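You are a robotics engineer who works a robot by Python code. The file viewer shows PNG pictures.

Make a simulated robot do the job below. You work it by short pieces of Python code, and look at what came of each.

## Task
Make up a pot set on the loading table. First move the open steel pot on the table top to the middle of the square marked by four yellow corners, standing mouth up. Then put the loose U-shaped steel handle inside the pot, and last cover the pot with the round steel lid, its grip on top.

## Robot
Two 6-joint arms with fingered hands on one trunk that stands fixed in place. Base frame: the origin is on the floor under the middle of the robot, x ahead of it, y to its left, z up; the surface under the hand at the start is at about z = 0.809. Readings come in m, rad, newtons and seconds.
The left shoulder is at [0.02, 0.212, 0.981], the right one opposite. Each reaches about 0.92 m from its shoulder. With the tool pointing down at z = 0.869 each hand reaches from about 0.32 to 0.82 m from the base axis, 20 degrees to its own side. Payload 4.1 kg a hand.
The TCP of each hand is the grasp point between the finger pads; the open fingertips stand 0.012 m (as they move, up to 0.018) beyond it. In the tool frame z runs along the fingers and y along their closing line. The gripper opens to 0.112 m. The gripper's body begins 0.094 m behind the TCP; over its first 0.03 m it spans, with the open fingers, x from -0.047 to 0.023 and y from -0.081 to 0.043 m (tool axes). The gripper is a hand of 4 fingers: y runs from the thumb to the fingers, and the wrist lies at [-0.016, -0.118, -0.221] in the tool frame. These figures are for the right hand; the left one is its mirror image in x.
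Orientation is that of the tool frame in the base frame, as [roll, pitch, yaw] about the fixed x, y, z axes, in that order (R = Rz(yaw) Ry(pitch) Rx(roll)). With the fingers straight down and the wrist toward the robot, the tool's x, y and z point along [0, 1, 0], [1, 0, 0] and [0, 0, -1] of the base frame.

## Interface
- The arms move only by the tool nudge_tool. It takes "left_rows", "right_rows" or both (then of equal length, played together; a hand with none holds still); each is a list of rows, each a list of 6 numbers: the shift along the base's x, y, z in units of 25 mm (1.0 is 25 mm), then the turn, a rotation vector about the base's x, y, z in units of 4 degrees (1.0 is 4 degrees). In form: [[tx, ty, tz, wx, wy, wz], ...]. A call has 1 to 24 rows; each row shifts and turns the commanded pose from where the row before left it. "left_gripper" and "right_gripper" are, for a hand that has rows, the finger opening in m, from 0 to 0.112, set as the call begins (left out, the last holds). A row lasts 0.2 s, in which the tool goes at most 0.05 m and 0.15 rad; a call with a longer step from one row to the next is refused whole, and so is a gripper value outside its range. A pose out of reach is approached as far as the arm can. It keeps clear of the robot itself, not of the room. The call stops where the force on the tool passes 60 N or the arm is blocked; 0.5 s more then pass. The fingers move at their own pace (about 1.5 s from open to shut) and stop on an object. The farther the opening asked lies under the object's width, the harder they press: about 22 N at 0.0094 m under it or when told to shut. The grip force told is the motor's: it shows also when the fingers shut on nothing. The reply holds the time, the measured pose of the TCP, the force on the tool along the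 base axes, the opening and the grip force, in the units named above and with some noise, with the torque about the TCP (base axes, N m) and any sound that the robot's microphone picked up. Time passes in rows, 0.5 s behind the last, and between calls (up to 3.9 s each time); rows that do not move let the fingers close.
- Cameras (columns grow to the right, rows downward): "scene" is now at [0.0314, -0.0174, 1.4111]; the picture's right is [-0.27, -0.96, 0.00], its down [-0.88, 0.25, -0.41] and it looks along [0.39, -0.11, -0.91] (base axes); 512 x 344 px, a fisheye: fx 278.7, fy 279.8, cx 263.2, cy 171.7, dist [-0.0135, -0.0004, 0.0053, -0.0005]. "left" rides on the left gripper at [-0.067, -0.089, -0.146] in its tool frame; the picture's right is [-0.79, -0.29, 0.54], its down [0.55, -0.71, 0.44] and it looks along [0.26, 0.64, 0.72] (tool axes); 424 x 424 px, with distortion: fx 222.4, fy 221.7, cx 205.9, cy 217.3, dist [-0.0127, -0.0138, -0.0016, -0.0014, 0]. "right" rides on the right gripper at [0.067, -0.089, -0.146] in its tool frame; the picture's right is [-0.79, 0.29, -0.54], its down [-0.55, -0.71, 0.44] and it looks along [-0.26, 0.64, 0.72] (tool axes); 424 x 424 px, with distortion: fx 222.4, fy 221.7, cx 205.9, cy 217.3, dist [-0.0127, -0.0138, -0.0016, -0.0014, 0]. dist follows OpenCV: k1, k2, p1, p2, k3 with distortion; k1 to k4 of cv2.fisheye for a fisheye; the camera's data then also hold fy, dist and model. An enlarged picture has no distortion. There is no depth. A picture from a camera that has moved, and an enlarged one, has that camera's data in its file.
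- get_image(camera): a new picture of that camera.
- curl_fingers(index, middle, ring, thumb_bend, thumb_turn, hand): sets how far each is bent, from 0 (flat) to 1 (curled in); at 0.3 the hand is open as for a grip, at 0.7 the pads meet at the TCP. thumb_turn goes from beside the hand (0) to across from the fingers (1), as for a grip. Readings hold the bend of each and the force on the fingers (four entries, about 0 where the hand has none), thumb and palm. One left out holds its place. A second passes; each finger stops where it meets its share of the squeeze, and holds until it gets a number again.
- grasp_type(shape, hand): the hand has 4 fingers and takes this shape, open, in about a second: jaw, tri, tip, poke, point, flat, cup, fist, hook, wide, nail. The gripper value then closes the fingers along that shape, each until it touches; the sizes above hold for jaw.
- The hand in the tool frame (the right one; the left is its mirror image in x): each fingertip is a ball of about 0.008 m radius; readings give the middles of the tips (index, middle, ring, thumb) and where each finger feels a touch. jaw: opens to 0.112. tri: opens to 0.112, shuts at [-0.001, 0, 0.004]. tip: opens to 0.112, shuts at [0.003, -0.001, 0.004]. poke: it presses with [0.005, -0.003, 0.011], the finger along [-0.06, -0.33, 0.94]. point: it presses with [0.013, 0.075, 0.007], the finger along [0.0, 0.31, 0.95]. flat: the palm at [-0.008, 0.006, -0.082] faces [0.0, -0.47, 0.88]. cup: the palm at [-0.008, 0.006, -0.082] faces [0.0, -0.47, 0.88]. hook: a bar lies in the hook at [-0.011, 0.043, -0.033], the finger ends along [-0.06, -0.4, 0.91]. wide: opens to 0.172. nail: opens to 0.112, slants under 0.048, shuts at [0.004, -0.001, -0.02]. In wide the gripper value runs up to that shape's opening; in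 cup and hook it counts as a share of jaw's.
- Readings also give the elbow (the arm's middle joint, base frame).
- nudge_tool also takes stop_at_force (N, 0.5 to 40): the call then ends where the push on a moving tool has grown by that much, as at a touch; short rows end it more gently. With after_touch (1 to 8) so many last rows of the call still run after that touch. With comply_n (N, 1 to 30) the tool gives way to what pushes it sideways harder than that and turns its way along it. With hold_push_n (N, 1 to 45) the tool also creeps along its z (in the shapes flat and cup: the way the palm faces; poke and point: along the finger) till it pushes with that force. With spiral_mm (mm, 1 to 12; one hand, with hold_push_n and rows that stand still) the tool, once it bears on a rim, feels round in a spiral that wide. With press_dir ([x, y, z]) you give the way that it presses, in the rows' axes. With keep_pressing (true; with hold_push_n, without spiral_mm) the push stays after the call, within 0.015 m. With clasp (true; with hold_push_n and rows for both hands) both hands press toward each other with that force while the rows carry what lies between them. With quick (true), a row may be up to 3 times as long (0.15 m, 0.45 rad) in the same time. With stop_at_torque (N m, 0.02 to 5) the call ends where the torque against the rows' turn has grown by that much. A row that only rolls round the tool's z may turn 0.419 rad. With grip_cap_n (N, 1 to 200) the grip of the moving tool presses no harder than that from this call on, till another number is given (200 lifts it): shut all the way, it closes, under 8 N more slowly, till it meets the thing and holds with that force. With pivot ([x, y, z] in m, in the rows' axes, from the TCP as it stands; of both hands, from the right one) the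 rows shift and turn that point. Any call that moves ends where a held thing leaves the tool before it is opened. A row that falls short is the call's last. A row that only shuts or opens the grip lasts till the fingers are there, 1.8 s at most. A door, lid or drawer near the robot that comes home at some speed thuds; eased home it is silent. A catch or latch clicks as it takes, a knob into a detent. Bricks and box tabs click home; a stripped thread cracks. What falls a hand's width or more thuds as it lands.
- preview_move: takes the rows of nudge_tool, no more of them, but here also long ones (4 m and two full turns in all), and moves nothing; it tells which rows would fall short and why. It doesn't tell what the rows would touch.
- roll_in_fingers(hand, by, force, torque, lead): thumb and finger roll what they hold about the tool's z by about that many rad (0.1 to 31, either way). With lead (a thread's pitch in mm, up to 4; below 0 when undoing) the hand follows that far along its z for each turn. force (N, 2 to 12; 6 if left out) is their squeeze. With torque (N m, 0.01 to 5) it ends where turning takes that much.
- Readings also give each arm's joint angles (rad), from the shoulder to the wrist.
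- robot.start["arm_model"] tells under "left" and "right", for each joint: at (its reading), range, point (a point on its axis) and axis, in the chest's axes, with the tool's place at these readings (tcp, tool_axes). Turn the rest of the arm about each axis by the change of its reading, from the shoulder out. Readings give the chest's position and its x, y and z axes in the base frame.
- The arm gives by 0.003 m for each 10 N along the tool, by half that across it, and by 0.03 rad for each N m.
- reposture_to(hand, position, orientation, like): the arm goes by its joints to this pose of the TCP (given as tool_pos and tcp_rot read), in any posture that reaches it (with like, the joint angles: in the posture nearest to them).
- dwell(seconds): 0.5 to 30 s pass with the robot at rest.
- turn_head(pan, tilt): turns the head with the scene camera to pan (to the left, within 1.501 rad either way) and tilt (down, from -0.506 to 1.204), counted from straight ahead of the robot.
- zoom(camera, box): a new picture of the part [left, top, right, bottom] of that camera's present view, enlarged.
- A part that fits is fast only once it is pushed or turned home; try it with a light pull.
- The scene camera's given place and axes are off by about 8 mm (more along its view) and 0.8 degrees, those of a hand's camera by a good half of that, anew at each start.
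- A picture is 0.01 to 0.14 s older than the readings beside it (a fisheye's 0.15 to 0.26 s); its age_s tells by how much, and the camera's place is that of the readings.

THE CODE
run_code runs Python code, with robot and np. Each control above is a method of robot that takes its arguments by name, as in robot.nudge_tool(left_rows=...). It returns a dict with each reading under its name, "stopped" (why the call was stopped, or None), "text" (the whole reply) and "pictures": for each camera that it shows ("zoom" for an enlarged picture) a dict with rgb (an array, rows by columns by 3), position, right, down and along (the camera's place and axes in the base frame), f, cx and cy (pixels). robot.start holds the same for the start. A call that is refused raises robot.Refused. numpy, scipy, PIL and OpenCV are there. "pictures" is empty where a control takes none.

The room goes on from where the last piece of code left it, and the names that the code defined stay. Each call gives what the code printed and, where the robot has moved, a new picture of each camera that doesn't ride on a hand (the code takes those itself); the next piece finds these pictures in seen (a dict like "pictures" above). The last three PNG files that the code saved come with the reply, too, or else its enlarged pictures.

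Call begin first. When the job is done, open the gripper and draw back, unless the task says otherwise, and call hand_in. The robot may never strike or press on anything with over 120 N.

Request:
begin()

```text
The code runs in /workdir/runs/start0.
clock: 0.0
left_tool_pos: [0.4311, 0.1696, 1.1961]
left_tcp_rot: [3.141, 0.001, 1.569]
left_wrist_force: [0.8, -0.1, -0.3]
left_torque: [0.03, 0.01, 0.0]
left_grip_width: 0.1116
left_finger_force: 0.1
left_shape: jaw
left_bend: [0.3, 0.3, 0.3, 0.3, 0.97]
left_finger forces: [0.1, 0.1, 0.0, 0.0, 0.0, 0.0]
left_fingertips: [[-0.0122, 0.0628, 0.0044], [0.0112, 0.0644, 0.0042], [0.0335, 0.064, 0.0002], [0.0008, -0.0639, 0.0022]]
left_joint angles: [-0.675, 0.031, 0.0, 1.703, -0.705, 1.14, 0.77]
left_elbow: [0.0575, 0.3123, 1.3406]
right_tool_pos: [0.4256, -0.1849, 1.2111]
right_tcp_rot: [-3.141, -0.001, 1.57]
right_wrist_force: [0.4, 0.0, -0.4]
right_torque: [-0.03, -0.03, -0.02]
right_grip_width: 0.1117
right_finger_force: 0.0
right_shape: jaw
right_bend: [0.3, 0.3, 0.3, 0.3, 0.97]
right_finger forces: [0.1, 0.0, 0.0, 0.0, 0.0, 0.0]
right_fingertips: [[0.0122, 0.0631, 0.0039], [-0.0106, 0.064, 0.0039], [-0.0345, 0.0633, 0.0], [0.0001, -0.0641, 0.0016]]
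right_joint angles: [-0.667, 0.012, 0.0, 1.656, -0.686, 1.187, 0.721]
right_elbow: [0.0515, -0.3167, 1.3358]
chest position: [-0.0, 0.0005, 0.9801]
chest axes: [[1.0, 0.0, 0.0], [0.0, 1.0, 0.0], [0.0, 0.0, 1.0]]
head pan, tilt: [-0.276, 1.152]
at 0 s; pictures: scene
```

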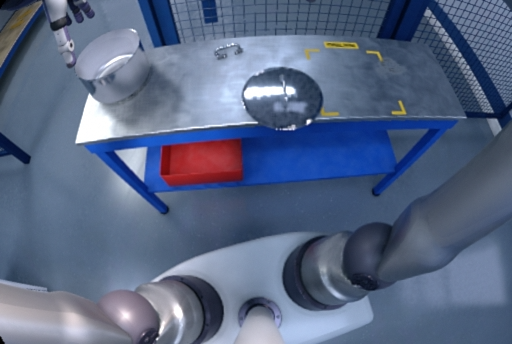

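```python
from PIL import Image
import cv2
print(robot.start.keys())
print(robot.start['arm_model'])
p=robot.start['pictures']['scene']
print({k:v for k,v in p.items() if k!='rgb'})
def save(p,name,s=1):
    im=Image.fromarray(p['rgb'])
    if s!=1: im=im.resize((int(im.width*s),int(im.height*s)),Image.LANCZOS)
    im.save(name)
z1=robot.zoom(camera='scene',box=[50,10,180,120])['pictures']['zoom']; save(z1,'a.png')
z2=robot.zoom(camera='scene',box=[200,20,340,140])['pictures']['zoom']; save(z2,'b.png')
z3=robot.zoom(camera='scene',box=[290,20,440,140])['pictures']['zoom']; save(z3,'c.png')
print({k:v for k,v in z1.items() if k!='rgb'}, z1['rgb'].shape)
```

```text
dict_keys(['stopped', 'text', 'clock', 'left_tool_pos', 'left_tcp_rot', 'left_wrist_force', 'left_torque', 'left_grip_width', 'left_finger_force', 'left_shape', 'left_bend', 'left_finger forces', 'left_fingertips', 'left_joint angles', 'left_elbow', 'right_tool_pos', 'right_tcp_rot', 'right_wrist_force', 'right_torque', 'right_grip_width', 'right_finger_force', 'right_shape', 'right_bend', 'right_finger forces', 'right_fingertips', 'right_joint angles', 'right_elbow', 'chest position', 'chest axes', 'head pan, tilt', 'pictures', 'arm_model'])
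{'left': {'at': [-0.67457, 0.03089, 0.0, 1.70274, -0.70459, 1.14057, 0.77056], 'range': [[-2.25147, 2.25147], [-1.46608, 2.05949], [0.0, 0.0], [0.03491, 2.56563], [-2.86234, 2.86234], [-2.00713, 2.00713], [-3.00197, 3.00197]], 'point': [[0.02, 0.1566, -0.1514], [0.02, 0.2119, 0.0], [0.0227, 0.2482, 0.1056], [0.0573, 0.3111, 0.3587], [0.1312, 0.2629, 0.3989], [0.3132, 0.1866, 0.4364], [0.3553, 0.1865, 0.3805]], 'axis': [[0.0, 0.3429, 0.9394], [0.6246, 0.7336, -0.2678], [0.0, 0.0, 0.0], [0.6246, 0.7336, -0.2678], [-0.7706, 0.6345, -0.0592], [0.5578, 0.7165, 0.4188], [-0.6015, 0.0013, 0.7989]], 'slides': [False, False, False, False, False, False, False], 'tcp': [0.4313, 0.1698, 0.215], 'tool_axes': [[0.002, 1.0, -0.0002], [1.0, -0.002, -0.0004], [-0.0004, -0.0002, -1.0]]}, 'right': {'at': [-0.66706, 0.01134, 0.0, 1.65649, -0.68626, 1.18665, 0.72047], 'range': [[-2.25147, 2.25147], [-1.46608, 2.05949], [0.0, 0.0], [0.03491, 2.56563], [-2.86234, 2.86234], [-2.00713, 2.00713], [-3.00197, 3.00197]], 'point': [[0.02, -0.1566, -0.1514], [0.02, -0.2119, 0.0], [0.021, -0.2495, 0.1052], [0.0519, -0.3158, 0.3579], [0.1249, -0.2712, 0.4034], [0.3072, -0.2015, 0.4511], [0.3493, -0.2014, 0.3952]], 'axis': [[0.0, 0.3429, -0.9394], [-0.6187, 0.738, 0.2694], [0.0, 0.0, 0.0], [-0.6187, 0.738, 0.2694], [0.782, 0.6117, 0.1202], [-0.5269, 0.7515, -0.397], [0.6019, 0.0001, -0.7986]], 'slides': [False, False, False, False, False, False, False], 'tcp': [0.4254, -0.1849, 0.2298], 'tool_axes': [[0.0, 1.0, 0.0], [1.0, 0.0, 0.0001], [0.0001, 0.0001, -1.0]]}}
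{'position': array([ 0.0314, -0.0174,  1.4111]), 'right': array([-0.2729, -0.962 ,  0.    ]), 'down': array([-0.8786,  0.2492, -0.4073]), 'along': array([ 0.3919, -0.1112, -0.9133]), 'f': 278.7, 'cx': 263.2, 'cy': 171.7, 'fy': 279.8, 'dist': array([-0.0135, -0.0004,  0.0053, -0.0005]), 'model': 'fisheye', 'age_s': 0.184}
{'position': array([ 0.0314, -0.0174,  1.4111]), 'right': array([-0.2729, -0.962 ,  0.    ]), 'down': array([-0.8786,  0.2492, -0.4073]), 'along': array([ 0.3919, -0.1112, -0.9133]), 'f': 605.2, 'cx': 700.5, 'cy': 578.9, 'age_s': 0.184} (512, 512, 3)
at 0 s; pictures: a.png, b.png, c.png
```

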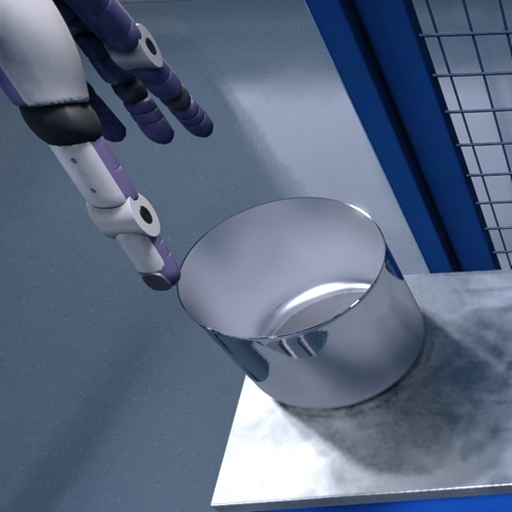

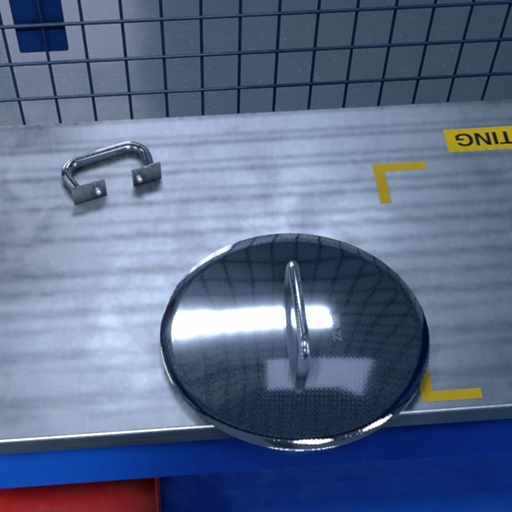

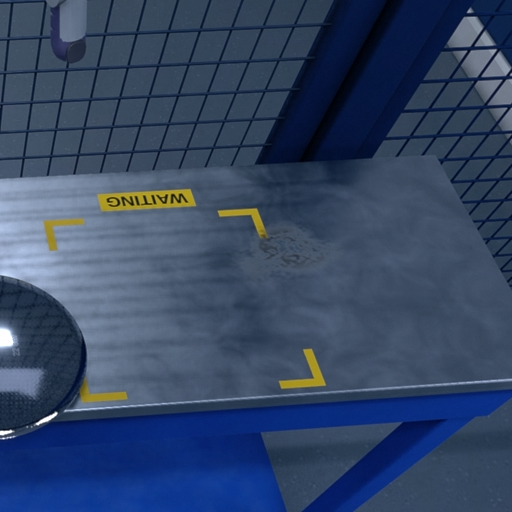

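```python
from scipy.spatial.transform import Rotation as Rot
np.set_printoptions(precision=4,suppress=True)
def ray(p,u,v):
    f=p['f']; fy=p.get('fy',f)
    if 'dist' in p and p.get('dist') is not None:
        K=np.array([[f,0,p['cx']],[0,fy,p['cy']],[0,0,1.]])
        pt=np.array([[[u,v]]],float)
        if p.get('model')=='fisheye': x,y=cv2.fisheye.undistortPoints(pt,K,np.array(p['dist'],float))[0,0]
        else: x,y=cv2.undistortPoints(pt,K,np.array(p['dist'],float))[0,0]
    else: x,y=(u-p['cx'])/f,(v-p['cy'])/fy
    d=x*np.array(p['right'])+y*np.array(p['down'])+np.array(p['along'])
    return d/np.linalg.norm(d)
def onz(p,u,v,z=0.809):
    d=ray(p,u,v); o=np.array(p['position']); return o+d*(z-o[2])/d[2]
def proj(p,P):
    P=np.atleast_2d(np.array(P,float))-np.array(p['position'])
    C=np.stack([P@np.array(p['right']),P@np.array(p['down']),P@np.array(p['along'])],1)
    f=p['f']; fy=p.get('fy',f)
    K=np.array([[f,0,p['cx']],[0,fy,p['cy']],[0,0,1.]])
    if 'dist' in p and p.get('dist') is not None:
        if p.get('model')=='fisheye': return cv2.fisheye.projectPoints(C[None],np.zeros(3),np.zeros(3),K,np.array(p['dist'],float))[0][0]
        return cv2.projectPoints(C,np.zeros(3),np.zeros(3),K,np.array(p['dist'],float))[0][:,0]
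    return np.stack([C[:,0]/C[:,2]*f+p['cx'],C[:,1]/C[:,2]*fy+p['cy']],1)
print('corners',[onz(z3,*q) for q in [(45,221),(261,209),(325,386),(80,403)]])
print('table',[onz(z3,*q) for q in [(435,155),(510,380),(5,416)]],onz(z1,213,503),onz(z1,510,270))
print('handle',[onz(z2,*q) for q in [(75,205),(160,178),(64,175),(135,146)]])
print('lid',[onz(z2,*q,0.815) for q in [(161,340),(429,340),(295,234),(300,451)]])
print('pot bottom',[onz(z1,*q) for q in [(320,408),(425,325),(260,388)]])
for z in (0.9,0.93,0.95): print('pot rim',[onz(z1,*q,z) for q in [(178,285),(386,245),(300,197),(265,338)]])
l=robot.get_image(camera='left')['pictures']['left']; save(l,'a.png',2)
r=robot.get_image(camera='right')['pictures']['right']; save(r,'b.png',2)
```

```text
corners [array([ 0.6673, -0.3396,  0.809 ]), array([ 0.6137, -0.6042,  0.809 ]), array([ 0.3516, -0.5472,  0.809 ]), array([ 0.4031, -0.2848,  0.809 ])]
table [array([ 0.6412, -0.8669,  0.809 ]), array([ 0.304 , -0.7441,  0.809 ]), array([ 0.4092, -0.2027,  0.809 ])] [0.5355 0.4243 0.809 ] [0.822  0.0376 0.809 ]
handle [array([ 0.694 , -0.0581,  0.809 ]), array([ 0.7057, -0.1412,  0.809 ]), array([ 0.7339, -0.056 ,  0.809 ]), array([ 0.7528, -0.1285,  0.809 ])]
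lid [array([ 0.5179, -0.0957,  0.815 ]), array([ 0.4567, -0.3114,  0.815 ]), array([ 0.5996, -0.2391,  0.815 ]), array([ 0.3822, -0.1744,  0.815 ])]
pot bottom [array([0.6435, 0.3018, 0.809 ]), array([0.7489, 0.1628, 0.809 ]), array([0.6971, 0.3742, 0.809 ])]
pot rim [array([0.7844, 0.41  , 0.9   ]), array([0.7873, 0.1691, 0.9   ]), array([0.909 , 0.2693, 0.9   ]), array([0.6696, 0.3105, 0.9   ])]
pot rim [array([0.7402, 0.3849, 0.93  ]), array([0.743 , 0.1581, 0.93  ]), array([0.8575, 0.2525, 0.93  ]), array([0.6322, 0.2912, 0.93  ])]
pot rim [array([0.7108, 0.3682, 0.95  ]), array([0.7134, 0.1508, 0.95  ]), array([0.8232, 0.2413, 0.95  ]), array([0.6072, 0.2784, 0.95  ])]
at 0 s; pictures: a.png, b.png
```

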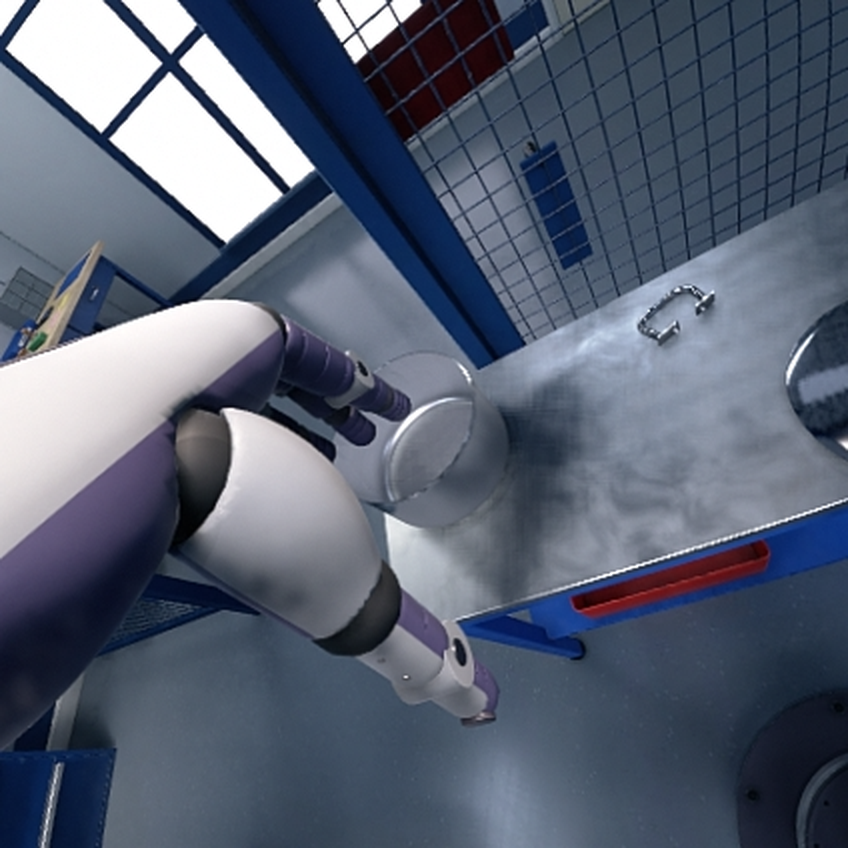

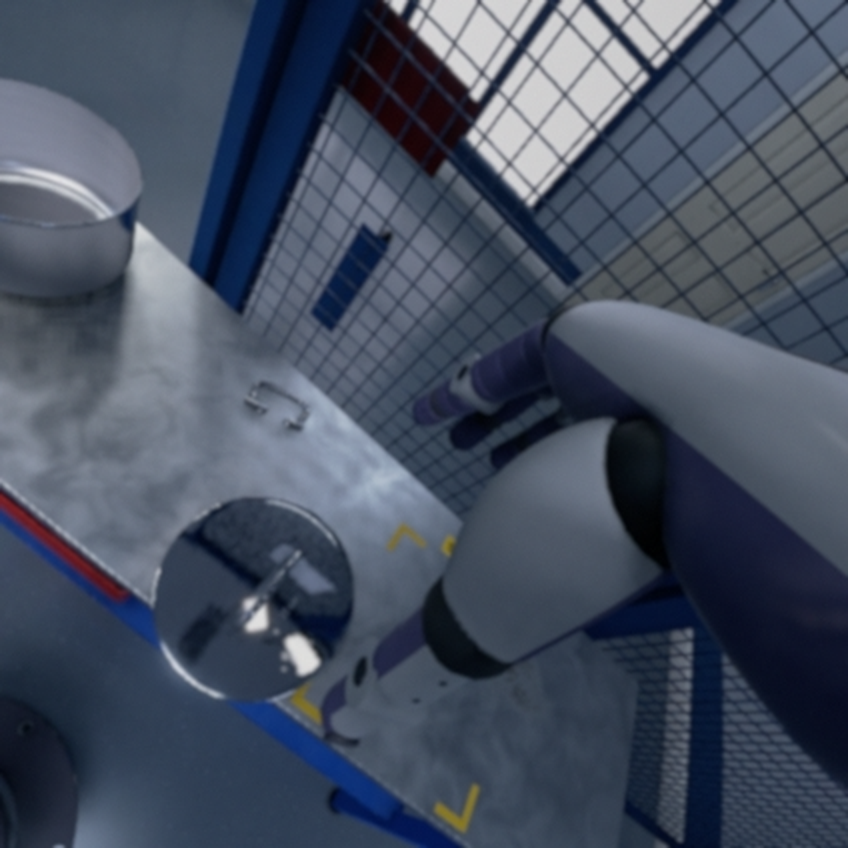

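```python
zl1=robot.zoom(camera='left',box=[155,160,275,280])['pictures']['zoom']; save(zl1,'a.png',1.5)
zl2=robot.zoom(camera='left',box=[305,125,375,195])['pictures']['zoom']; save(zl2,'b.png',1.5)
zr1=robot.zoom(camera='right',box=[65,235,190,360])['pictures']['zoom']; save(zr1,'c.png',1.5)
for z in (zl1,zl2,zr1): print({k:v for k,v in z.items() if k!='rgb'})
```

```text
{'position': array([0.3413, 0.1053, 1.34  ]), 'right': array([-0.2876, -0.7917, -0.539 ]), 'down': array([-0.7086,  0.5544, -0.4363]), 'along': array([ 0.6443,  0.2565, -0.7205]), 'f': 780.6, 'cx': 179.5, 'cy': 201.9, 'age_s': 0.025}
{'position': array([0.3413, 0.1053, 1.34  ]), 'right': array([-0.2876, -0.7917, -0.539 ]), 'down': array([-0.7086,  0.5544, -0.4363]), 'along': array([ 0.6443,  0.2565, -0.7205]), 'f': 1290.5, 'cx': -578.4, 'cy': 550.0, 'age_s': 0.025}
{'position': array([ 0.3369, -0.1186,  1.3559]), 'right': array([ 0.2863, -0.7918,  0.5395]), 'down': array([-0.7101, -0.5533, -0.4354]), 'along': array([ 0.6433, -0.2585, -0.7207]), 'f': 732.1, 'cx': 474.6, 'cy': -58.7, 'age_s': 0.054}
at 0 s; pictures: a.png, b.png, c.png
```

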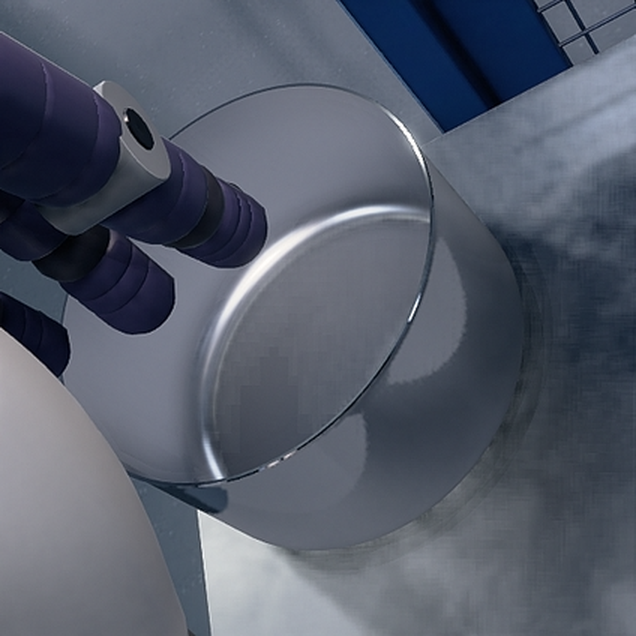

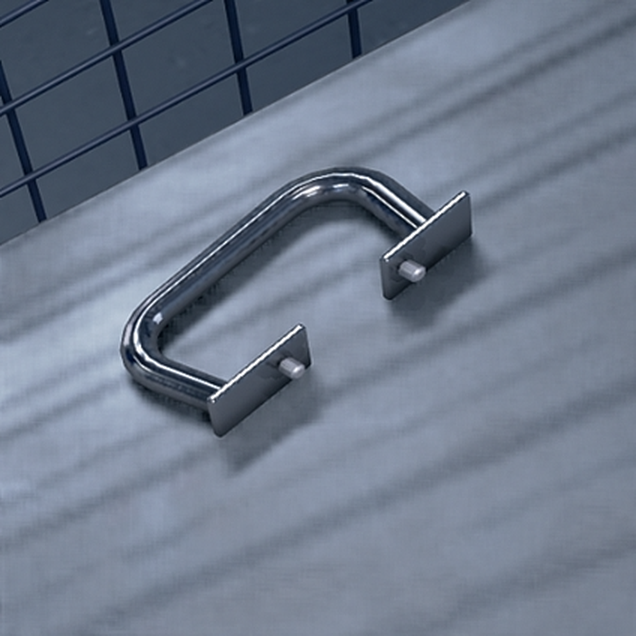

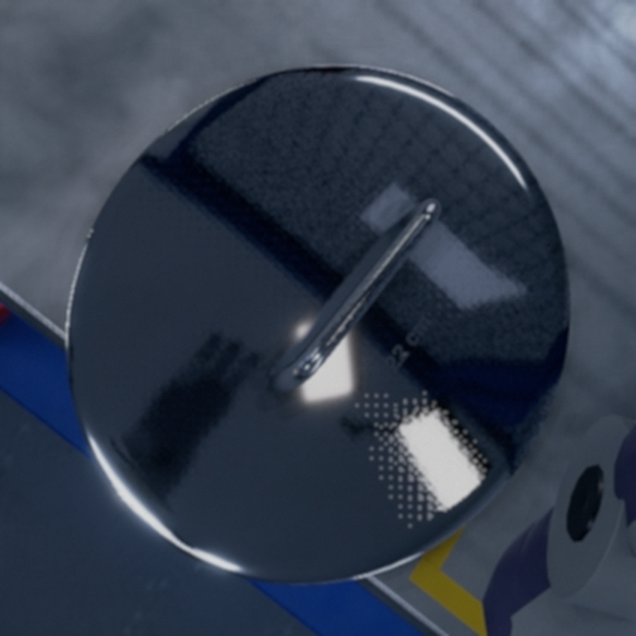

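```python
from scipy.optimize import least_squares
def fitcirc(obs,x0,fixr=None,fixz=None):
    def unpack(x):
        cx,cy,z,r=x
        if fixr: r=fixr
        if fixz: z=fixz
        return cx,cy,z,r
    def res(x):
        cx,cy,z,r=unpack(x); out=[]
        for p,pts in obs:
            for q in pts:
                P=onz(p,q[0],q[1],z); out.append(np.hypot(P[0]-cx,P[1]-cy)-r)
        return np.array(out)
    s=least_squares(res,x0); return np.array(unpack(s.x)),np.std(s.fun)
rim_s=[(178,285),(386,245),(300,197),(265,338),(200,240),(240,212),(350,204),(375,222),(370,290),(335,320),(300,333),(215,331),(190,315)]
rim_l=[(np.array(q)/1.5) for q in [(305,84),(230,101),(180,131),(380,105),(420,155),(434,220),(415,310),(375,382),(320,435),(260,469),(200,484),(150,480),(63,310)]]
print(fitcirc([(z1,rim_s),(zl1,rim_l)],[.73,.27,.93,.11]))
print(fitcirc([(z1,rim_s)],[.73,.27,.93,.11],fixr=.111))
print(fitcirc([(zl1,rim_l)],[.73,.27,.93,.11],fixr=.111))
lid_s=[(161,340),(429,340),(295,234),(300,451),(185,277),(230,245),(370,252),(410,290),(415,398),(370,435),(230,437),(180,395)]
lid_r=[np.array(q)/1.5 for q in [(330,65),(240,85),(140,155),(88,235),(66,340),(90,445),(160,535),(240,573),(320,583),(420,557),(510,478),(570,300),(535,180),(450,98)]]
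print(fitcirc([(z2,lid_s),(zr1,lid_r)],[.49,-.2,.82,.11]))
print(fitcirc([(z2,lid_s)],[.49,-.2,.82,.11],fixz=.82))
print(fitcirc([(zr1,lid_r)],[.49,-.2,.82,.11],fixz=.82))
def tri(obs):
    A=np.zeros((3,3));b=np.zeros(3)
    for p,q in obs:
        d=ray(p,*q);M=np.eye(3)-np.outer(d,d);A+=M;b+=M@np.array(p['position'])
    P=np.linalg.solve(A,b)
    return P,[np.linalg.norm(np.cross(P-np.array(p['position']),ray(p,*q))) for p,q in obs]
print('handle plate corners')
print(tri([(z2,(75,205)),(zl2,(218/1.5,437/1.5))]),tri([(z2,(161,178)),(zl2,(472/1.5,235/1.5))]))
print(tri([(z2,(72,187)),(zl2,(208/1.5,398/1.5))]),tri([(z2,(160,162)),(zl2,(467/1.5,192/1.5))]))
print('corner', tri([(z3,(80,403)),(zr1,(411/1.5,577/1.5))]), tri([(z3,(325,386)),(r,(463/2,832/2))]),tri([(z3,(45,221)),(r,(402/2,523/2))]))
print('lid grip',tri([(z2,(292,264)),(zr1,(432/1.5,205/1.5))]),tri([(z2,(304,350)),(zr1,(310/1.5,365/1.5))]))
```

```text
(array([0.7314, 0.2638, 0.9389, 0.1119]), np.float64(0.002135523584297441))
(array([0.7234, 0.2629, 0.9438, 0.111 ]), np.float64(0.0015760608224287703))
(array([0.7315, 0.2608, 0.9391, 0.111 ]), np.float64(0.0008790078104800905))
(array([ 0.4924, -0.2119,  0.8118,  0.1142]), np.float64(0.004185680374973396))
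(array([ 0.4877, -0.2034,  0.82  ,  0.1124]), np.float64(0.0009473708351394973))
(array([ 0.4891, -0.2159,  0.82  ,  0.1131]), np.float64(0.000636977599355531))
handle plate corners
(array([ 0.6899, -0.0598,  0.8152]), [np.float64(0.0027278757992211036), np.float64(0.0027278757992210113)]) (array([ 0.6985, -0.1424,  0.8178]), [np.float64(0.002659406048177929), np.float64(0.002659406048177859)])
(array([ 0.6902, -0.06  ,  0.8345]), [np.float64(0.0022508771312498743), np.float64(0.0022508771312499953)]) (array([ 0.7004, -0.1431,  0.8337]), [np.float64(0.0026796684146576316), np.float64(0.0026796684146576655)])
corner (array([ 0.4034, -0.2932,  0.808 ]), [np.float64(0.007458865708079607), np.float64(0.0074588657080795415)]) (array([ 0.3498, -0.5505,  0.8155]), [np.float64(0.006839009177334349), np.float64(0.006839009177334182)]) (array([ 0.6679, -0.3466,  0.8088]), [np.float64(0.006382844885872759), np.float64(0.006382844885872864)])
lid grip (array([ 0.5367, -0.2199,  0.8477]), [np.float64(0.005371956766326424), np.float64(0.005371956766326419)]) (array([ 0.4529, -0.2045,  0.8437]), [np.float64(0.006109316029738878), np.float64(0.00610931602973902)])
at 0 s; pictures: none, as the robot has not moved
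```

```python
S={'last':robot.start}
def pose(h,rd=None):
    rd=rd or S['last']
    return np.array(rd[h+'_tool_pos'],float),Rot.from_euler('xyz',rd[h+'_tcp_rot']).as_matrix()
CMD={h:pose(h) for h in ('left','right')}
def Rz(a): return Rot.from_euler('z',a,degrees=True).as_matrix()
def Ry(a): return Rot.from_euler('y',a,degrees=True).as_matrix()
def Rx(a): return Rot.from_euler('x',a,degrees=True).as_matrix()
R0=np.array([[0,1,0],[1,0,0],[0,0,-1.]]).T
def delta(a,b):
    return np.r_[(np.array(b[0])-a[0])/0.025, np.degrees(Rot.from_matrix(b[1]@a[1].T).as_rotvec())/4]
def show(rd,hs=('left','right')):
    print('t',rd['clock'],'stopped:',rd['stopped'])
    for h in hs:
        print(' ',h,'pos',rd[h+'_tool_pos'],'rot',rd[h+'_tcp_rot'],'F',rd[h+'_wrist_force'],'T',rd[h+'_torque'],'w',rd[h+'_grip_width'],'gf',rd[h+'_finger_force'],'ff',rd[h+'_finger forces'])
def nudge(**kw):
    rd=robot.nudge_tool(**kw); S['last']=rd; return rd
def go(left=None,right=None,step=0.025,rstep=5,verbose=True,tail=0,**kw):
    T={h:t for h,t in (('left',left),('right',right)) if t is not None}
    D={h:delta(pose(h),t) for h,t in T.items()}
    n=max(1,int(np.ceil(max(max(np.linalg.norm(d[:3])*0.025/step,np.linalg.norm(d[3:])*4/rstep) for d in D.values()))))
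    k=0
    while k<n:
        m=min(24-tail,n-k); k+=m
        a={h+'_rows':[(d/n).tolist()]*m+([[0]*6]*tail if k>=n else []) for h,d in D.items()}
        rd=nudge(**a,**kw)
        if rd['stopped']: break
    if verbose:
        show(rd,T.keys())
        for h,t in T.items():
            e=delta(pose(h),t); print('  err',h,e[:3]*25,'mm',e[3:]*4,'deg')
    return rd
def prev(h,*ts):
    rows=[];a=pose(h)
    for t in ts: rows.append(delta(a,t).tolist()); a=(np.array(t[0]),t[1])
    rd=robot.preview_move(**{h+'_rows':rows}); return rd['text']
def potgrip(c,zt,yaw,tilt,r=0.111):
    # left and right poses, thumbs outside
    Y=Rz(yaw); c=np.array([c[0],c[1],zt])
    L=(c+Y@np.array([0,r,0]), Y@Ry(-tilt)@Rz(-90)@R0)
    R=(c+Y@np.array([0,-r,0]), Y@Ry(-tilt)@Rz(90)@R0)
    return L,R
pc=np.array([.73,.262]); sq=np.array([.509,-.447])
for tilt in (30,40):
  for i,h in enumerate(('left','right')):
    ts=[potgrip(pc,1.02,0,tilt)[i],potgrip(pc,.91,0,tilt)[i],potgrip(pc,1.0,0,tilt)[i],potgrip((pc+sq)/2,1.0,-10,tilt)[i],potgrip(sq,1.0,-20,tilt)[i],potgrip(sq,.91,-20,tilt)[i]]
    print(tilt,h,prev(h,*ts))
```

```text
30 left left hand would fall short: row 1, 2, 3, 4, 5, 6 (row 1: the arm is stretched; short by 0.061 m and 0.262 rad; another posture of the arm reaches the last pose)
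left fingertips at the last pose, as now bent (base frame): [[0.518, -0.399, 0.9], [0.536, -0.407, 0.912], [0.553, -0.413, 0.927], [0.57, -0.283, 0.908]]
30 right right hand would fall short: row 1, 2, 3, 4 (row 1: the arm is stretched; short by 0.056 m and 0.192 rad; another posture of the arm reaches the last pose)
right fingertips at the last pose, as now bent (base frame): [[0.484, -0.489, 0.9], [0.503, -0.495, 0.911], [0.52, -0.501, 0.926], [0.45, -0.612, 0.908]]
40 left left hand would fall short: row 1, 2, 3, 5, 6 (row 1: the arm is stretched; short by 0.024 m and 0.087 rad; another posture of the arm reaches the last pose)
left fingertips at the last pose, as now bent (base frame): [[0.519, -0.399, 0.899], [0.536, -0.406, 0.914], [0.55, -0.412, 0.931], [0.57, -0.283, 0.908]]
40 right right hand would fall short: row 1 (row 1: the arm is stretched; short by 0.009 m and 0.035 rad; another posture of the arm reaches the last pose)
right fingertips at the last pose, as now bent (base frame): [[0.486, -0.49, 0.899], [0.503, -0.495, 0.913], [0.517, -0.5, 0.931], [0.45, -0.612, 0.908]]
at 0 s; pictures: scene
```

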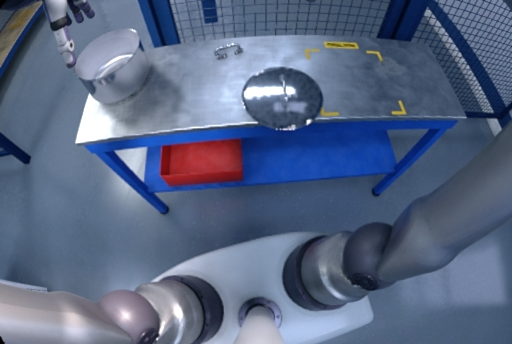

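```python
AM=robot.start['arm_model']; CH=np.array([0,0.0005,0.9801])
def fk(h,q,pts=False):
    m=AM[h]; R=np.eye(3); t=np.zeros(3); P=[]
    for i in range(7):
        a=np.array(m['axis'][i]); p=np.array(m['point'][i])
        P.append(R@p+t+CH)
        if np.linalg.norm(a)<.5: continue
        Ri=Rot.from_rotvec(a/np.linalg.norm(a)*(q[i]-m['at'][i])).as_matrix()
        t=R@(p-Ri@p)+t; R=R@Ri
    pos=R@np.array(m['tcp'])+t+CH; Rt=R@np.array(m['tool_axes']).T
    return (pos,Rt,np.array(P)) if pts else (pos,Rt)
IDX=[0,1,3,4,5,6]
def ik(h,T,q0):
    m=AM[h]; lo=np.array(m['range'])[IDX,0]; hi=np.array(m['range'])[IDX,1]
    def full(x): q=np.zeros(7); q[IDX]=x; return q
    def res(x):
        p,R=fk(h,full(x)); return np.r_[p-T[0],0.2*Rot.from_matrix(R@T[1].T).as_rotvec()]
    s=least_squares(res,np.clip(np.array(q0)[IDX],lo+1e-4,hi-1e-4),bounds=(lo,hi),max_nfev=40)
    return full(s.x),np.linalg.norm(s.fun)
def interp(a,b,n):
    rv=Rot.from_matrix(b[1]@a[1].T).as_rotvec()
    return [(a[0]+(b[0]-a[0])*k/n,Rot.from_rotvec(rv*k/n).as_matrix()@a[1]) for k in range(1,n+1)]
def chk(h,ts,n=4,q=None,a=None):
    q=np.array(S['last'][h+'_joint angles']) if q is None else q; a=a or pose(h)
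    for t in ts:
        mx=0
        for T in interp(a,t,n):
            q,e=ik(h,T,q); mx=max(mx,e)
        a=t; P=fk(h,q,True)[2]
        print('   ',h,np.round(t[0],3),'q',np.round(q[IDX],2),'err %.3f'%mx,'elbow',np.round(P[3],2),'wrist',np.round(P[5],2))
for tilt,y0,y1 in ((50,0,-20),(50,5,-35),(55,5,-45)):
  print(tilt,y0,y1)
  for i,h in enumerate(('left','right')):
    ts=[potgrip(pc,1.0,y0,tilt)[i],potgrip(pc,.91,y0,tilt)[i],potgrip((pc+sq)/2,1.0,(y0+y1)/2,tilt)[i],potgrip(sq,1.0,y1,tilt)[i],potgrip(sq,.91,y1,tilt)[i]]
    chk(h,ts,n=3)
```

```text
50 0 -20
    left [0.73  0.373 1.   ] q [ 0.43  0.81  0.94 -2.36 -1.03  0.41] err 0.000 elbow [0.29 0.41 1.15] wrist [0.57 0.49 1.15]
    left [0.73  0.373 0.91 ] q [ 0.46  0.86  1.14 -2.22 -0.89  0.15] err 0.000 elbow [0.29 0.41 1.14] wrist [0.57 0.49 1.06]
    left [0.639 0.017 1.   ] q [-0.21  0.58  1.83 -1.68 -0.38 -0.13] err 0.000 elbow [0.25 0.27 1.27] wrist [0.5  0.16 1.15]
    left [ 0.547 -0.343  1.   ] q [-0.77  1.01  1.38 -1.86 -0.15  0.37] err 0.000 elbow [0.26 0.05 1.22] wrist [ 0.44 -0.18  1.15]
    left [ 0.547 -0.343  0.91 ] q [-0.84  1.11  1.42 -0.7  -0.15 -0.74] err 0.000 elbow [0.25 0.01 1.19] wrist [ 0.44 -0.18  1.06]
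    right [0.73  0.151 1.   ] q [-0.39  1.05  0.98 -2.73 -0.32  1.18] err 0.000 elbow [ 0.34 -0.14  1.17] wrist [0.57 0.03 1.15]
    right [0.73  0.151 0.91 ] q [-0.5   1.1   1.26 -0.96 -0.06 -0.54] err 0.000 elbow [ 0.33 -0.1   1.16] wrist [0.57 0.03 1.06]
    right [ 0.6   -0.202  1.   ] q [-0.03  0.31  2.12 -1.15 -0.29 -0.59] err 0.000 elbow [ 0.17 -0.33  1.3 ] wrist [ 0.42 -0.29  1.15]
    right [ 0.471 -0.551  1.   ] q [ 0.94  0.22  1.86 -2.04 -0.95 -0.14] err 0.000 elbow [ 0.09 -0.42  1.28] wrist [ 0.28 -0.61  1.15]
    right [ 0.471 -0.551  0.91 ] q [ 0.96  0.35  1.98 -1.87 -0.87 -0.44] err 0.000 elbow [ 0.11 -0.45  1.25] wrist [ 0.28 -0.61  1.06]
50 5 -35
    left [0.72  0.373 1.   ] q [ 0.41  0.71  1.17 -2.28 -0.86  0.35] err 0.000 elbow [0.27 0.4  1.19] wrist [0.55 0.48 1.15]
    left [0.72  0.373 0.91 ] q [ 0.44  0.78  1.34 -2.09 -0.74  0.05] err 0.000 elbow [0.28 0.41 1.16] wrist [0.55 0.48 1.06]
    left [0.648 0.015 1.   ] q [-0.15  0.63  1.72 -1.92 -0.5   0.03] err 0.000 elbow [0.27 0.27 1.26] wrist [0.53 0.17 1.15]
    left [ 0.573 -0.356  1.   ] q [-0.63  1.19  0.9  -2.38 -0.63  0.72] err 0.000 elbow [0.31 0.05 1.15] wrist [ 0.51 -0.17  1.15]
    left [ 0.573 -0.356  0.91 ] q [-0.63  1.23  1.16 -1.97 -0.46  0.24] err 0.000 elbow [0.31 0.04 1.14] wrist [ 0.51 -0.17  1.06]
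    right [0.74  0.151 1.   ] q [-0.37  1.1   0.87 -2.64 -0.45  1.04] err 0.000 elbow [ 0.35 -0.14  1.15] wrist [0.59 0.02 1.15]
    right [0.74  0.151 0.91 ] q [-0.39  1.13  1.21 -1.75 -0.2   0.13] err 0.000 elbow [ 0.35 -0.13  1.14] wrist [0.59 0.02 1.06]
    right [ 0.591 -0.2    1.   ] q [-0.14  0.29  2.12 -0.64 -0.2  -0.96] err 0.000 elbow [ 0.16 -0.31  1.31] wrist [ 0.41 -0.27  1.15]
    right [ 0.445 -0.538  1.   ] q [ 0.86  0.05  2.17 -1.68 -0.66 -0.31] err 0.000 elbow [ 0.06 -0.38  1.31] wrist [ 0.25 -0.54  1.15]
    right [ 0.445 -0.538  0.91 ] q [ 0.86  0.21  2.27 -1.35 -0.68 -0.73] err 0.000 elbow [ 0.09 -0.41  1.29] wrist [ 0.25 -0.54  1.06]
55 5 -45
    left [0.72  0.373 1.   ] q [ 0.41  0.67  1.31 -2.11 -0.79  0.12] err 0.000 elbow [0.26 0.4  1.2 ] wrist [0.54 0.48 1.14]
    left [0.72  0.373 0.91 ] q [ 0.44  0.76  1.45 -1.89 -0.71 -0.2 ] err 0.000 elbow [0.27 0.41 1.17] wrist [0.54 0.48 1.05]
    left [0.657 0.012 1.   ] q [-0.13  0.66  1.7  -1.85 -0.58 -0.15] err 0.000 elbow [0.27 0.27 1.25] wrist [0.54 0.18 1.14]
    left [ 0.587 -0.369  1.   ] q [-0.59  1.43  0.38 -2.41 -0.96  0.7 ] err 0.001 elbow [0.33 0.02 1.06] wrist [ 0.55 -0.16  1.14]
    left [ 0.587 -0.369  0.91 ] q [-0.57  1.37  0.85 -2.13 -0.71  0.26] err 0.000 elbow [0.33 0.04 1.08] wrist [ 0.55 -0.16  1.05]
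    right [0.74  0.151 1.   ] q [-0.4   1.04  1.14 -2.14 -0.23  0.5 ] err 0.000 elbow [ 0.33 -0.14  1.17] wrist [0.58 0.02 1.14]
    right [0.74  0.151 0.91 ] q [-0.46  1.12  1.27 -1.   -0.17 -0.61] err 0.000 elbow [ 0.33 -0.11  1.16] wrist [0.58 0.02 1.05]
    right [ 0.582 -0.197  1.   ] q [-0.23  0.29  2.09  0.11 -0.23 -1.65] err 0.000 elbow [ 0.16 -0.3   1.32] wrist [ 0.38 -0.25  1.14]
    right [ 0.431 -0.525  1.   ] q [ 0.67 -0.04  2.36 -1.   -0.49 -0.82] err 0.000 elbow [ 0.04 -0.35  1.33] wrist [ 0.23 -0.49  1.14]
    right [ 0.431 -0.525  0.91 ] q [ 0.7   0.17  2.44 -0.74 -0.69 -1.17] err 0.000 elbow [ 0.09 -0.39  1.3 ] wrist [ 0.23 -0.49  1.05]
at 0 s; pictures: none, as the robot has not moved
```

```python
def rod(a,t):
    K=np.array([[0,-a[2],a[1]],[a[2],0,-a[0]],[-a[1],a[0],0]]); return np.eye(3)+np.sin(t)*K+(1-np.cos(t))*K@K
MM={h:dict(a=[np.array(AM[h]['axis'][i])/np.linalg.norm(AM[h]['axis'][i]) for i in IDX],p=[np.array(AM[h]['point'][i]) for i in IDX],at=np.array(AM[h]['at'])[IDX],rg=np.array(AM[h]['range'])[IDX],tcp=np.array(AM[h]['tcp']),Rt=np.array(AM[h]['tool_axes']).T) for h in AM}
def fk6(h,x):
    m=MM[h];R=np.eye(3);t=np.zeros(3);A=[];P=[]
    for i in range(6):
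        A.append(R@m['a'][i]);P.append(R@m['p'][i]+t+CH)
        Ri=rod(m['a'][i],x[i]-m['at'][i]);t=R@(m['p'][i]-Ri@m['p'][i])+t;R=R@Ri
    pos=R@m['tcp']+t+CH;A=np.array(A);P=np.array(P)
    J=np.r_[np.cross(A,pos-P).T,0.25*A.T]
    return pos,R@m['Rt'],J,P
def ik6(h,T,x,it=25):
    x=np.array(x,float);rg=MM[h]['rg']
    for _ in range(it):
        p,R,J,P=fk6(h,x);E=T[1]@R.T
        e=np.r_[T[0]-p,0.25*Rot.from_matrix(E).as_rotvec()]
        if np.linalg.norm(e)<2e-4:break
        dx=np.linalg.solve(J.T@J+1e-5*np.eye(6),J.T@e);dx*=min(1,0.4/np.abs(dx).max())
        x=np.clip(x+dx,rg[:,0],rg[:,1])
    return x,np.linalg.norm(e)
def path(h,ts,x,n=3):
    X=[];E=[]
    x,e=ik6(h,ts[0],x,60);X.append(x);E.append(e)
    for a,b in zip(ts[:-1],ts[1:]):
        for T in interp(a,b,n):
            x,e=ik6(h,T,x);X.append(x);E.append(e)
    return np.array(X),max(E)
import itertools,time
t0=time.time();out={}
for i,h in enumerate(('left','right')):
  for y0,y1,tilt in itertools.product((-10,0,10),(-40,-25,-10,5),(35,45,55,65,75)):
    ts=[potgrip(pc,.91,y0,tilt)[i],potgrip(pc,.99,y0,tilt)[i],potgrip((pc+sq)/2,.99,(y0+y1)/2,tilt)[i],potgrip(sq,.99,y1,tilt)[i],potgrip(sq,.91,y1,tilt)[i]]
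    X,e=path(h,ts,[0,.8,1.2,-2,-.7,.2])
    out[h,y0,y1,tilt]=(e,np.abs(X[:,4]).min(),X[:,2].min(),np.abs(X[:,3]).max(),np.abs(np.diff(X,axis=0)).max())
print(time.time()-t0)
for y0,y1 in itertools.product((-10,0,10),(-40,-25,-10,5)):
    for h in ('left','right'):
        print(y0,y1,h,' | '.join('%d: '%t+('%.2f %.2f %.2f %.2f'%out[h,y0,y1,t][1:] if out[h,y0,y1,t][0]<2e-3 else 'x') for t in (35,45,55,65,75)))
```

```text
9.072339534759521
-10 -40 left 35: x | 45: x | 55: x | 65: 0.52 0.90 2.12 0.50 | 75: 0.60 1.11 1.90 0.41
-10 -40 right 35: 0.02 0.63 2.12 0.79 | 45: x | 55: x | 65: x | 75: 0.42 1.26 0.82 0.49
-10 -25 left 35: x | 45: x | 55: x | 65: 0.29 0.90 2.12 0.58 | 75: 0.50 1.11 1.90 0.49
-10 -25 right 35: 0.28 0.63 0.74 0.71 | 45: x | 55: x | 65: x | 75: 0.42 1.26 1.37 0.50
-10 -10 left 35: x | 45: x | 55: x | 65: 0.19 0.90 2.12 0.89 | 75: 0.50 1.11 1.90 0.56
-10 -10 right 35: 0.41 0.63 0.64 0.64 | 45: x | 55: x | 65: x | 75: 0.42 1.26 1.75 0.51
-10 5 left 35: x | 45: x | 55: x | 65: 0.45 0.90 2.12 0.73 | 75: 0.67 1.11 1.90 0.63
-10 5 right 35: 0.43 0.41 0.60 0.66 | 45: x | 55: x | 65: x | 75: 0.42 1.26 2.00 0.56
0 -40 left 35: x | 45: x | 55: 0.52 0.93 2.20 0.51 | 65: 0.52 1.25 1.89 0.36 | 75: 0.60 1.38 1.61 0.32
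0 -40 right 35: x | 45: x | 55: x | 65: x | 75: 0.36 1.33 0.82 0.45
0 -25 left 35: x | 45: 0.27 0.74 2.49 0.57 | 55: 0.20 1.14 2.20 0.42 | 65: 0.29 1.37 1.89 0.35 | 75: 0.50 1.51 1.61 0.31
0 -25 right 35: x | 45: 0.12 0.81 2.86 1.05 | 55: x | 65: x | 75: 0.36 1.33 1.37 0.46
0 -10 left 35: x | 45: x | 55: x | 65: 0.19 1.27 1.89 0.78 | 75: 0.50 1.47 1.61 0.41
0 -10 right 35: x | 45: 0.20 0.81 2.86 0.87 | 55: 0.01 1.20 2.09 0.58 | 65: x | 75: 0.36 1.33 1.75 0.46
0 5 left 35: x | 45: x | 55: x | 65: 0.48 1.23 1.89 0.65 | 75: 0.67 1.33 1.61 0.53
0 5 right 35: x | 45: 0.22 0.81 2.86 0.79 | 55: 0.01 1.20 2.27 0.45 | 65: x | 75: 0.36 1.33 2.00 0.45
10 -40 left 35: x | 45: x | 55: 0.45 0.93 2.20 0.55 | 65: 0.51 1.25 1.58 0.40 | 75: 0.60 1.38 1.22 0.34
10 -40 right 35: x | 45: x | 55: 0.19 1.00 2.25 1.34 | 65: 0.27 1.27 1.11 0.69 | 75: 0.41 1.34 0.82 0.44
10 -25 left 35: 0.54 0.48 2.79 0.71 | 45: 0.27 1.07 2.49 0.53 | 55: 0.20 1.41 1.95 0.44 | 65: 0.29 1.46 1.52 0.28 | 75: 0.50 1.53 1.22 0.29
10 -25 right 35: x | 45: x | 55: 0.24 1.00 2.25 1.08 | 65: 0.27 1.27 1.53 0.51 | 75: 0.41 1.34 1.37 0.43
10 -10 left 35: x | 45: x | 55: x | 65: 0.19 1.27 1.52 0.67 | 75: 0.50 1.47 1.22 0.35
10 -10 right 35: x | 45: x | 55: 0.28 1.00 2.25 0.90 | 65: 0.27 1.27 1.90 0.42 | 75: 0.41 1.34 1.75 0.42
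10 5 left 35: 0.10 0.82 2.61 1.43 | 45: x | 55: x | 65: 0.49 1.23 1.52 0.60 | 75: 0.67 1.33 1.22 0.46
10 5 right 35: x | 45: x | 55: 0.28 1.00 2.27 0.75 | 65: 0.27 1.27 2.13 0.40 | 75: 0.41 1.34 2.00 0.40
at 0 s; pictures: none, as the robot has not moved
```

```python
def rimgrip(h,c,zt,yaw,tilt,lean=0,r=0.111):
    s=1 if h=='left' else -1
    Y=Rz(yaw); c=np.array([c[0],c[1],zt])
    # lean>0: wrist moves inward over the pot
    return (c+Y@np.array([0,s*r,0]), Y@Ry(-tilt)@Rx(s*lean)@Rz(-90*s)@R0)
print(rimgrip('left',pc,.91,0,0,10)[1]@np.array([.016,-.118,-.221]))
t0=time.time();res=[]
for h in ('left','right'):
  s=1 if h=='left' else -1
  for a0,dy,tilt,lean in itertools.product((0,10,20),(0,-15,-30),(25,35,45),(0,12)):
    y0=s*a0;y1=y0+dy
    ts=[rimgrip(h,pc,.91,y0,tilt,lean),rimgrip(h,pc,.99,y0,tilt,lean),rimgrip(h,(pc+sq)/2,.99,(y0+y1)/2,tilt,lean),rimgrip(h,sq,.99,y1,tilt,lean),rimgrip(h,sq,.91,y1,tilt,lean)]
    X,e=path(h,ts,[0,.8,1.0,0.3,.7,-2.2],n=3)
    rg=MM[h]['rg']; mg=np.minimum(X-rg[:,0],rg[:,1]-X).min(0)
    if e<2e-3: print(h,'a0',a0,'dy',dy,'tilt',tilt,'lean',lean,'q5min %.2f q3min %.2f marg %.2f'%(np.abs(X[:,4]).min(),X[:,2].min(),mg[[0,1,3,4,5]].min()),np.round(X[0],2),np.round(X[-1],2))
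print(time.time()-t0)
```

```text
[0.016  0.0778 0.2381]
left a0 0 dy 0 tilt 45 lean 12 q5min 0.04 q3min 0.77 marg 0.63 [ 0.21  0.83  0.92  0.46  0.78 -2.33] [-0.97  1.14  1.42 -1.61  0.44  0.56]
left a0 0 dy -15 tilt 45 lean 0 q5min 0.11 q3min 0.29 marg 0.60 [ 0.3   0.96  0.59  0.61  1.14 -2.4 ] [-0.9   1.12  1.23  0.02  0.11 -1.31]
left a0 0 dy -15 tilt 45 lean 12 q5min 0.05 q3min 0.77 marg 0.68 [ 0.21  0.83  0.92  0.46  0.78 -2.33] [-0.87  1.13  1.4  -1.62  0.18  0.31]
left a0 0 dy -30 tilt 45 lean 0 q5min 0.59 q3min 0.29 marg 0.60 [ 0.3   0.96  0.59  0.61  1.14 -2.4 ] [-0.78  1.26  0.77  0.5   0.59 -1.97]
left a0 0 dy -30 tilt 45 lean 12 q5min 0.36 q3min 0.72 marg 0.68 [ 0.21  0.83  0.92  0.46  0.78 -2.33] [-0.88  1.24  0.91  0.01  0.41 -1.48]
left a0 10 dy 0 tilt 35 lean 0 q5min 0.08 q3min 0.52 marg 0.79 [ 0.25  0.88  0.75  0.47  1.02 -2.11] [-0.93  1.08  1.51 -1.71  0.3   0.84]
left a0 10 dy 0 tilt 35 lean 12 q5min 0.32 q3min 0.79 marg 0.86 [ 0.15  0.8   0.98  0.2   0.76 -1.91] [-1.05  1.2   1.19 -1.    0.61  0.21]
left a0 10 dy 0 tilt 45 lean 12 q5min 0.03 q3min 1.10 marg 0.55 [ 0.17  0.72  1.2   0.4   0.49 -2.18] [-1.05  1.18  1.36 -1.46  0.62  0.6 ]
left a0 10 dy -15 tilt 35 lean 0 q5min 0.16 q3min 0.52 marg 0.79 [ 0.25  0.88  0.75  0.47  1.02 -2.11] [-0.92  1.11  1.32 -0.61  0.16 -0.45]
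left a0 10 dy -15 tilt 35 lean 12 q5min 0.37 q3min 0.79 marg 0.87 [ 0.15  0.8   0.98  0.2   0.76 -1.91] [-0.98  1.19  1.14 -0.73  0.46 -0.3 ]
left a0 10 dy -15 tilt 45 lean 12 q5min 0.04 q3min 1.10 marg 0.66 [ 0.17  0.72  1.2   0.4   0.49 -2.18] [-0.93  1.13  1.43 -1.67  0.36  0.53]
left a0 10 dy -30 tilt 35 lean 0 q5min 0.56 q3min 0.52 marg 0.79 [ 0.25  0.88  0.75  0.47  1.02 -2.11] [-0.84  1.24  0.82  0.25  0.58 -1.51]
left a0 10 dy -30 tilt 35 lean 12 q5min 0.49 q3min 0.41 marg 0.73 [ 0.15  0.8   0.98  0.2   0.76 -1.91] [-0.92  1.28  0.81 -0.18  0.61 -1.08]
left a0 10 dy -30 tilt 45 lean 0 q5min 0.28 q3min 0.88 marg 0.58 [ 0.28  0.78  1.    0.66  0.8  -2.42] [-0.85  1.16  1.06  0.35  0.28 -1.72]
left a0 10 dy -30 tilt 45 lean 12 q5min 0.05 q3min 1.03 marg 0.82 [ 0.17  0.72  1.2   0.4   0.49 -2.18] [-0.88  1.15  1.34 -1.19  0.13 -0.17]
left a0 20 dy 0 tilt 25 lean 0 q5min 0.28 q3min 0.59 marg 0.80 [ 0.21  0.84  0.83  0.34  0.98 -1.8 ] [-1.01  1.11  1.38 -1.12  0.4   0.54]
left a0 20 dy 0 tilt 35 lean 0 q5min 0.09 q3min 0.96 marg 0.75 [ 0.21  0.73  1.09  0.46  0.71 -2.03] [-1.02  1.11  1.48 -1.57  0.48  0.89]
left a0 20 dy 0 tilt 35 lean 12 q5min 0.32 q3min 0.81 marg 0.80 [ 0.11  0.7   1.25  0.04  0.5  -1.62] [-1.11  1.26  1.09 -0.99  0.78  0.35]
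left a0 20 dy 0 tilt 45 lean 12 q5min 0.05 q3min 1.02 marg 0.74 [ 0.11  0.64  1.45  0.14  0.21 -1.79] [-1.13  1.26  1.21 -1.29  0.81  0.59]
left a0 20 dy -15 tilt 25 lean 0 q5min 0.36 q3min 0.59 marg 0.80 [ 0.21  0.84  0.83  0.34  0.98 -1.8 ] [-0.96  1.13  1.2  -0.44  0.36 -0.37]
left a0 20 dy -15 tilt 25 lean 12 q5min 0.58 q3min 0.34 marg 0.69 [ 0.11  0.81  0.95  0.03  0.85 -1.54] [-1.01  1.27  0.87 -0.47  0.75 -0.34]
left a0 20 dy -15 tilt 35 lean 0 q5min 0.08 q3min 0.96 marg 0.97 [ 0.21  0.73  1.09  0.46  0.71 -2.03] [-0.89  1.07  1.5  -1.73  0.21  0.76]
left a0 20 dy -15 tilt 35 lean 12 q5min 0.33 q3min 0.94 marg 0.87 [ 0.11  0.7   1.25  0.04  0.5  -1.62] [-1.03  1.19  1.2  -0.96  0.54  0.09]
left a0 20 dy -15 tilt 45 lean 12 q5min 0.02 q3min 1.24 marg 0.66 [ 0.11  0.64  1.45  0.14  0.21 -1.79] [-1.01  1.16  1.4  -1.54  0.53  0.59]
left a0 20 dy -30 tilt 25 lean 0 q5min 0.61 q3min 0.48 marg 0.80 [ 0.21  0.84  0.83  0.34  0.98 -1.8 ] [-0.87  1.24  0.8   0.1   0.66 -1.13]
left a0 20 dy -30 tilt 35 lean 0 q5min 0.31 q3min 0.95 marg 0.91 [ 0.21  0.73  1.09  0.46  0.71 -2.03] [-0.91  1.15  1.12 -0.07  0.31 -1.06]
left a0 20 dy -30 tilt 35 lean 12 q5min 0.34 q3min 0.78 marg 0.85 [ 0.11  0.7   1.25  0.04  0.5  -1.62] [-0.96  1.21  1.06 -0.54  0.47 -0.57]
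left a0 20 dy -30 tilt 45 lean 12 q5min 0.03 q3min 1.23 marg 0.56 [ 0.11  0.64  1.45  0.14  0.21 -1.79] [-0.89  1.13  1.42 -1.68  0.27  0.45]
right a0 0 dy 0 tilt 45 lean 0 q5min 0.35 q3min 0.71 marg 0.15 [-0.54  1.17  0.88  0.09  0.35 -1.5 ] [ 0.78  0.63  1.02  0.74  1.37 -2.85]
right a0 0 dy 0 tilt 45 lean 12 q5min 0.18 q3min 0.69 marg 0.12 [-0.59  1.19  1.   -0.72  0.33 -0.68] [ 0.72  0.49  1.29  0.7   1.03 -2.88]
right a0 0 dy -15 tilt 45 lean 0 q5min 0.31 q3min 0.71 marg 0.11 [-0.54  1.17  0.88  0.09  0.35 -1.5 ] [ 0.81  0.44  1.39  0.86  1.05 -2.89]
right a0 0 dy -15 tilt 45 lean 12 q5min 0.03 q3min 0.69 marg 0.67 [-0.59  1.19  1.   -0.72  0.33 -0.68] [ 0.87  0.31  1.98 -1.94 -0.65 -0.31]
right a0 0 dy -30 tilt 45 lean 0 q5min 0.15 q3min 0.71 marg 0.05 [-0.54  1.17  0.88  0.09  0.35 -1.5 ] [ 0.81  0.3   1.69  1.04  0.76 -2.95]
right a0 10 dy 0 tilt 35 lean 0 q5min 0.41 q3min 0.63 marg 0.39 [-0.58  1.17  0.9  -0.21  0.43 -0.97] [ 0.74  0.54  1.16  0.64  1.23 -2.61]
right a0 10 dy -15 tilt 35 lean 0 q5min 0.28 q3min 0.63 marg 0.42 [-0.58  1.17  0.9  -0.21  0.43 -0.97] [ 0.75  0.37  1.49  0.74  0.91 -2.58]
right a0 10 dy -30 tilt 35 lean 0 q5min 0.02 q3min 0.63 marg 0.75 [-0.58  1.17  0.9  -0.21  0.43 -0.97] [ 0.86  0.2   2.16 -1.76 -0.55 -0.11]
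right a0 20 dy 0 tilt 35 lean 0 q5min 0.10 q3min 0.95 marg 0.41 [-0.6   1.1   1.23 -1.06  0.26  0.  ] [ 0.75  0.42  1.38  0.7   1.02 -2.59]
14.705861806869507
at 0 s; pictures: none, as the robot has not moved
```

```python
def pic(c): 
    rd=robot.get_image(camera=c); p=rd['pictures'][c]
    if c!='scene': p['tool']=pose(c,rd) if c+'_tool_pos' in rd else pose(c)
    return p
def ortho(p,x0,x1,y0,y1,z=0.809,res=0.001):
    xs=np.arange(x1,x0,-res); ys=np.arange(y1,y0,-res)
    X,Y=np.meshgrid(xs,ys,indexing='ij')
    uv=proj(p,np.stack([X.ravel(),Y.ravel(),np.full(X.size,z)],1)).reshape(X.shape+(2,)).astype(np.float32)
    return cv2.remap(p['rgb'],uv[...,0],uv[...,1],cv2.INTER_CUBIC),X,Y
views=[]
Ts=[(np.array([.42,-.50,1.15]),Ry(20)@R0),(np.array([.45,-.55,1.12]),Rz(40)@Ry(10)@R0)]
chk('right',Ts)
print(prev('right',*Ts))
```

```text
right [ 0.42 -0.5   1.15] q [ 0.22  0.3   0.89 -0.26  1.57 -0.32] err 0.000 elbow [ 0.16 -0.36  1.29] wrist [ 0.38 -0.52  1.4 ]
    right [ 0.45 -0.55  1.12] q [ 0.44  0.64  0.2   0.12  1.94 -1.13] err 0.008 elbow [ 0.25 -0.41  1.21] wrist [ 0.39 -0.61  1.36]
right hand would fall short: row 2 (row 2: the arm is stretched; short by 0.011 m and 0.122 rad; no clear posture reaches the last pose from here; it does with the tool turned by [-0.192, -0.175, 0.052] rad about the base axes)
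right fingertips at the last pose, as now bent (base frame): [[0.489, -0.501, 1.104], [0.505, -0.518, 1.104], [0.52, -0.535, 1.108], [0.401, -0.591, 1.128]]
at 0 s; pictures: scene
```

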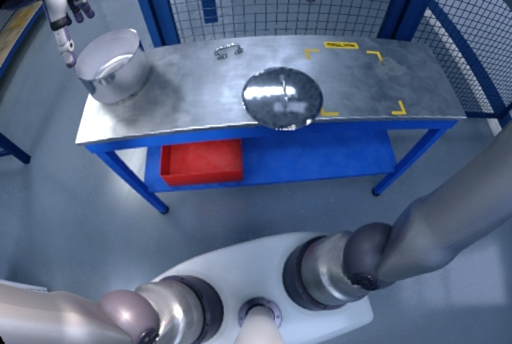

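```python
go(right=(np.array([.40,-.55,1.10]),Ry(12)@R0),step=0.03)
p=pic('right');views.append(p);save(p,'a.png',2)
o,X,Y=ortho(p,.3,.8,-.7,0);Image.fromarray(o).save('b.png')
```

```text
t 3.1 stopped: None
  right pos [0.3993, -0.5498, 1.0998] rot [-2.93, -0.003, 1.568] F [0.6, -0.3, -0.1] T [0.02, 0.0, 0.01] w 0.1117 gf 0.1 ff [0.0, 0.0, 0.0, 0.0, 0.0, 0.0]
  err right [ 0.7 -0.2  0.2] mm [-0.1721 -0.1231  0.16  ] deg
at 3 s; pictures: scene, a.png, b.png
```

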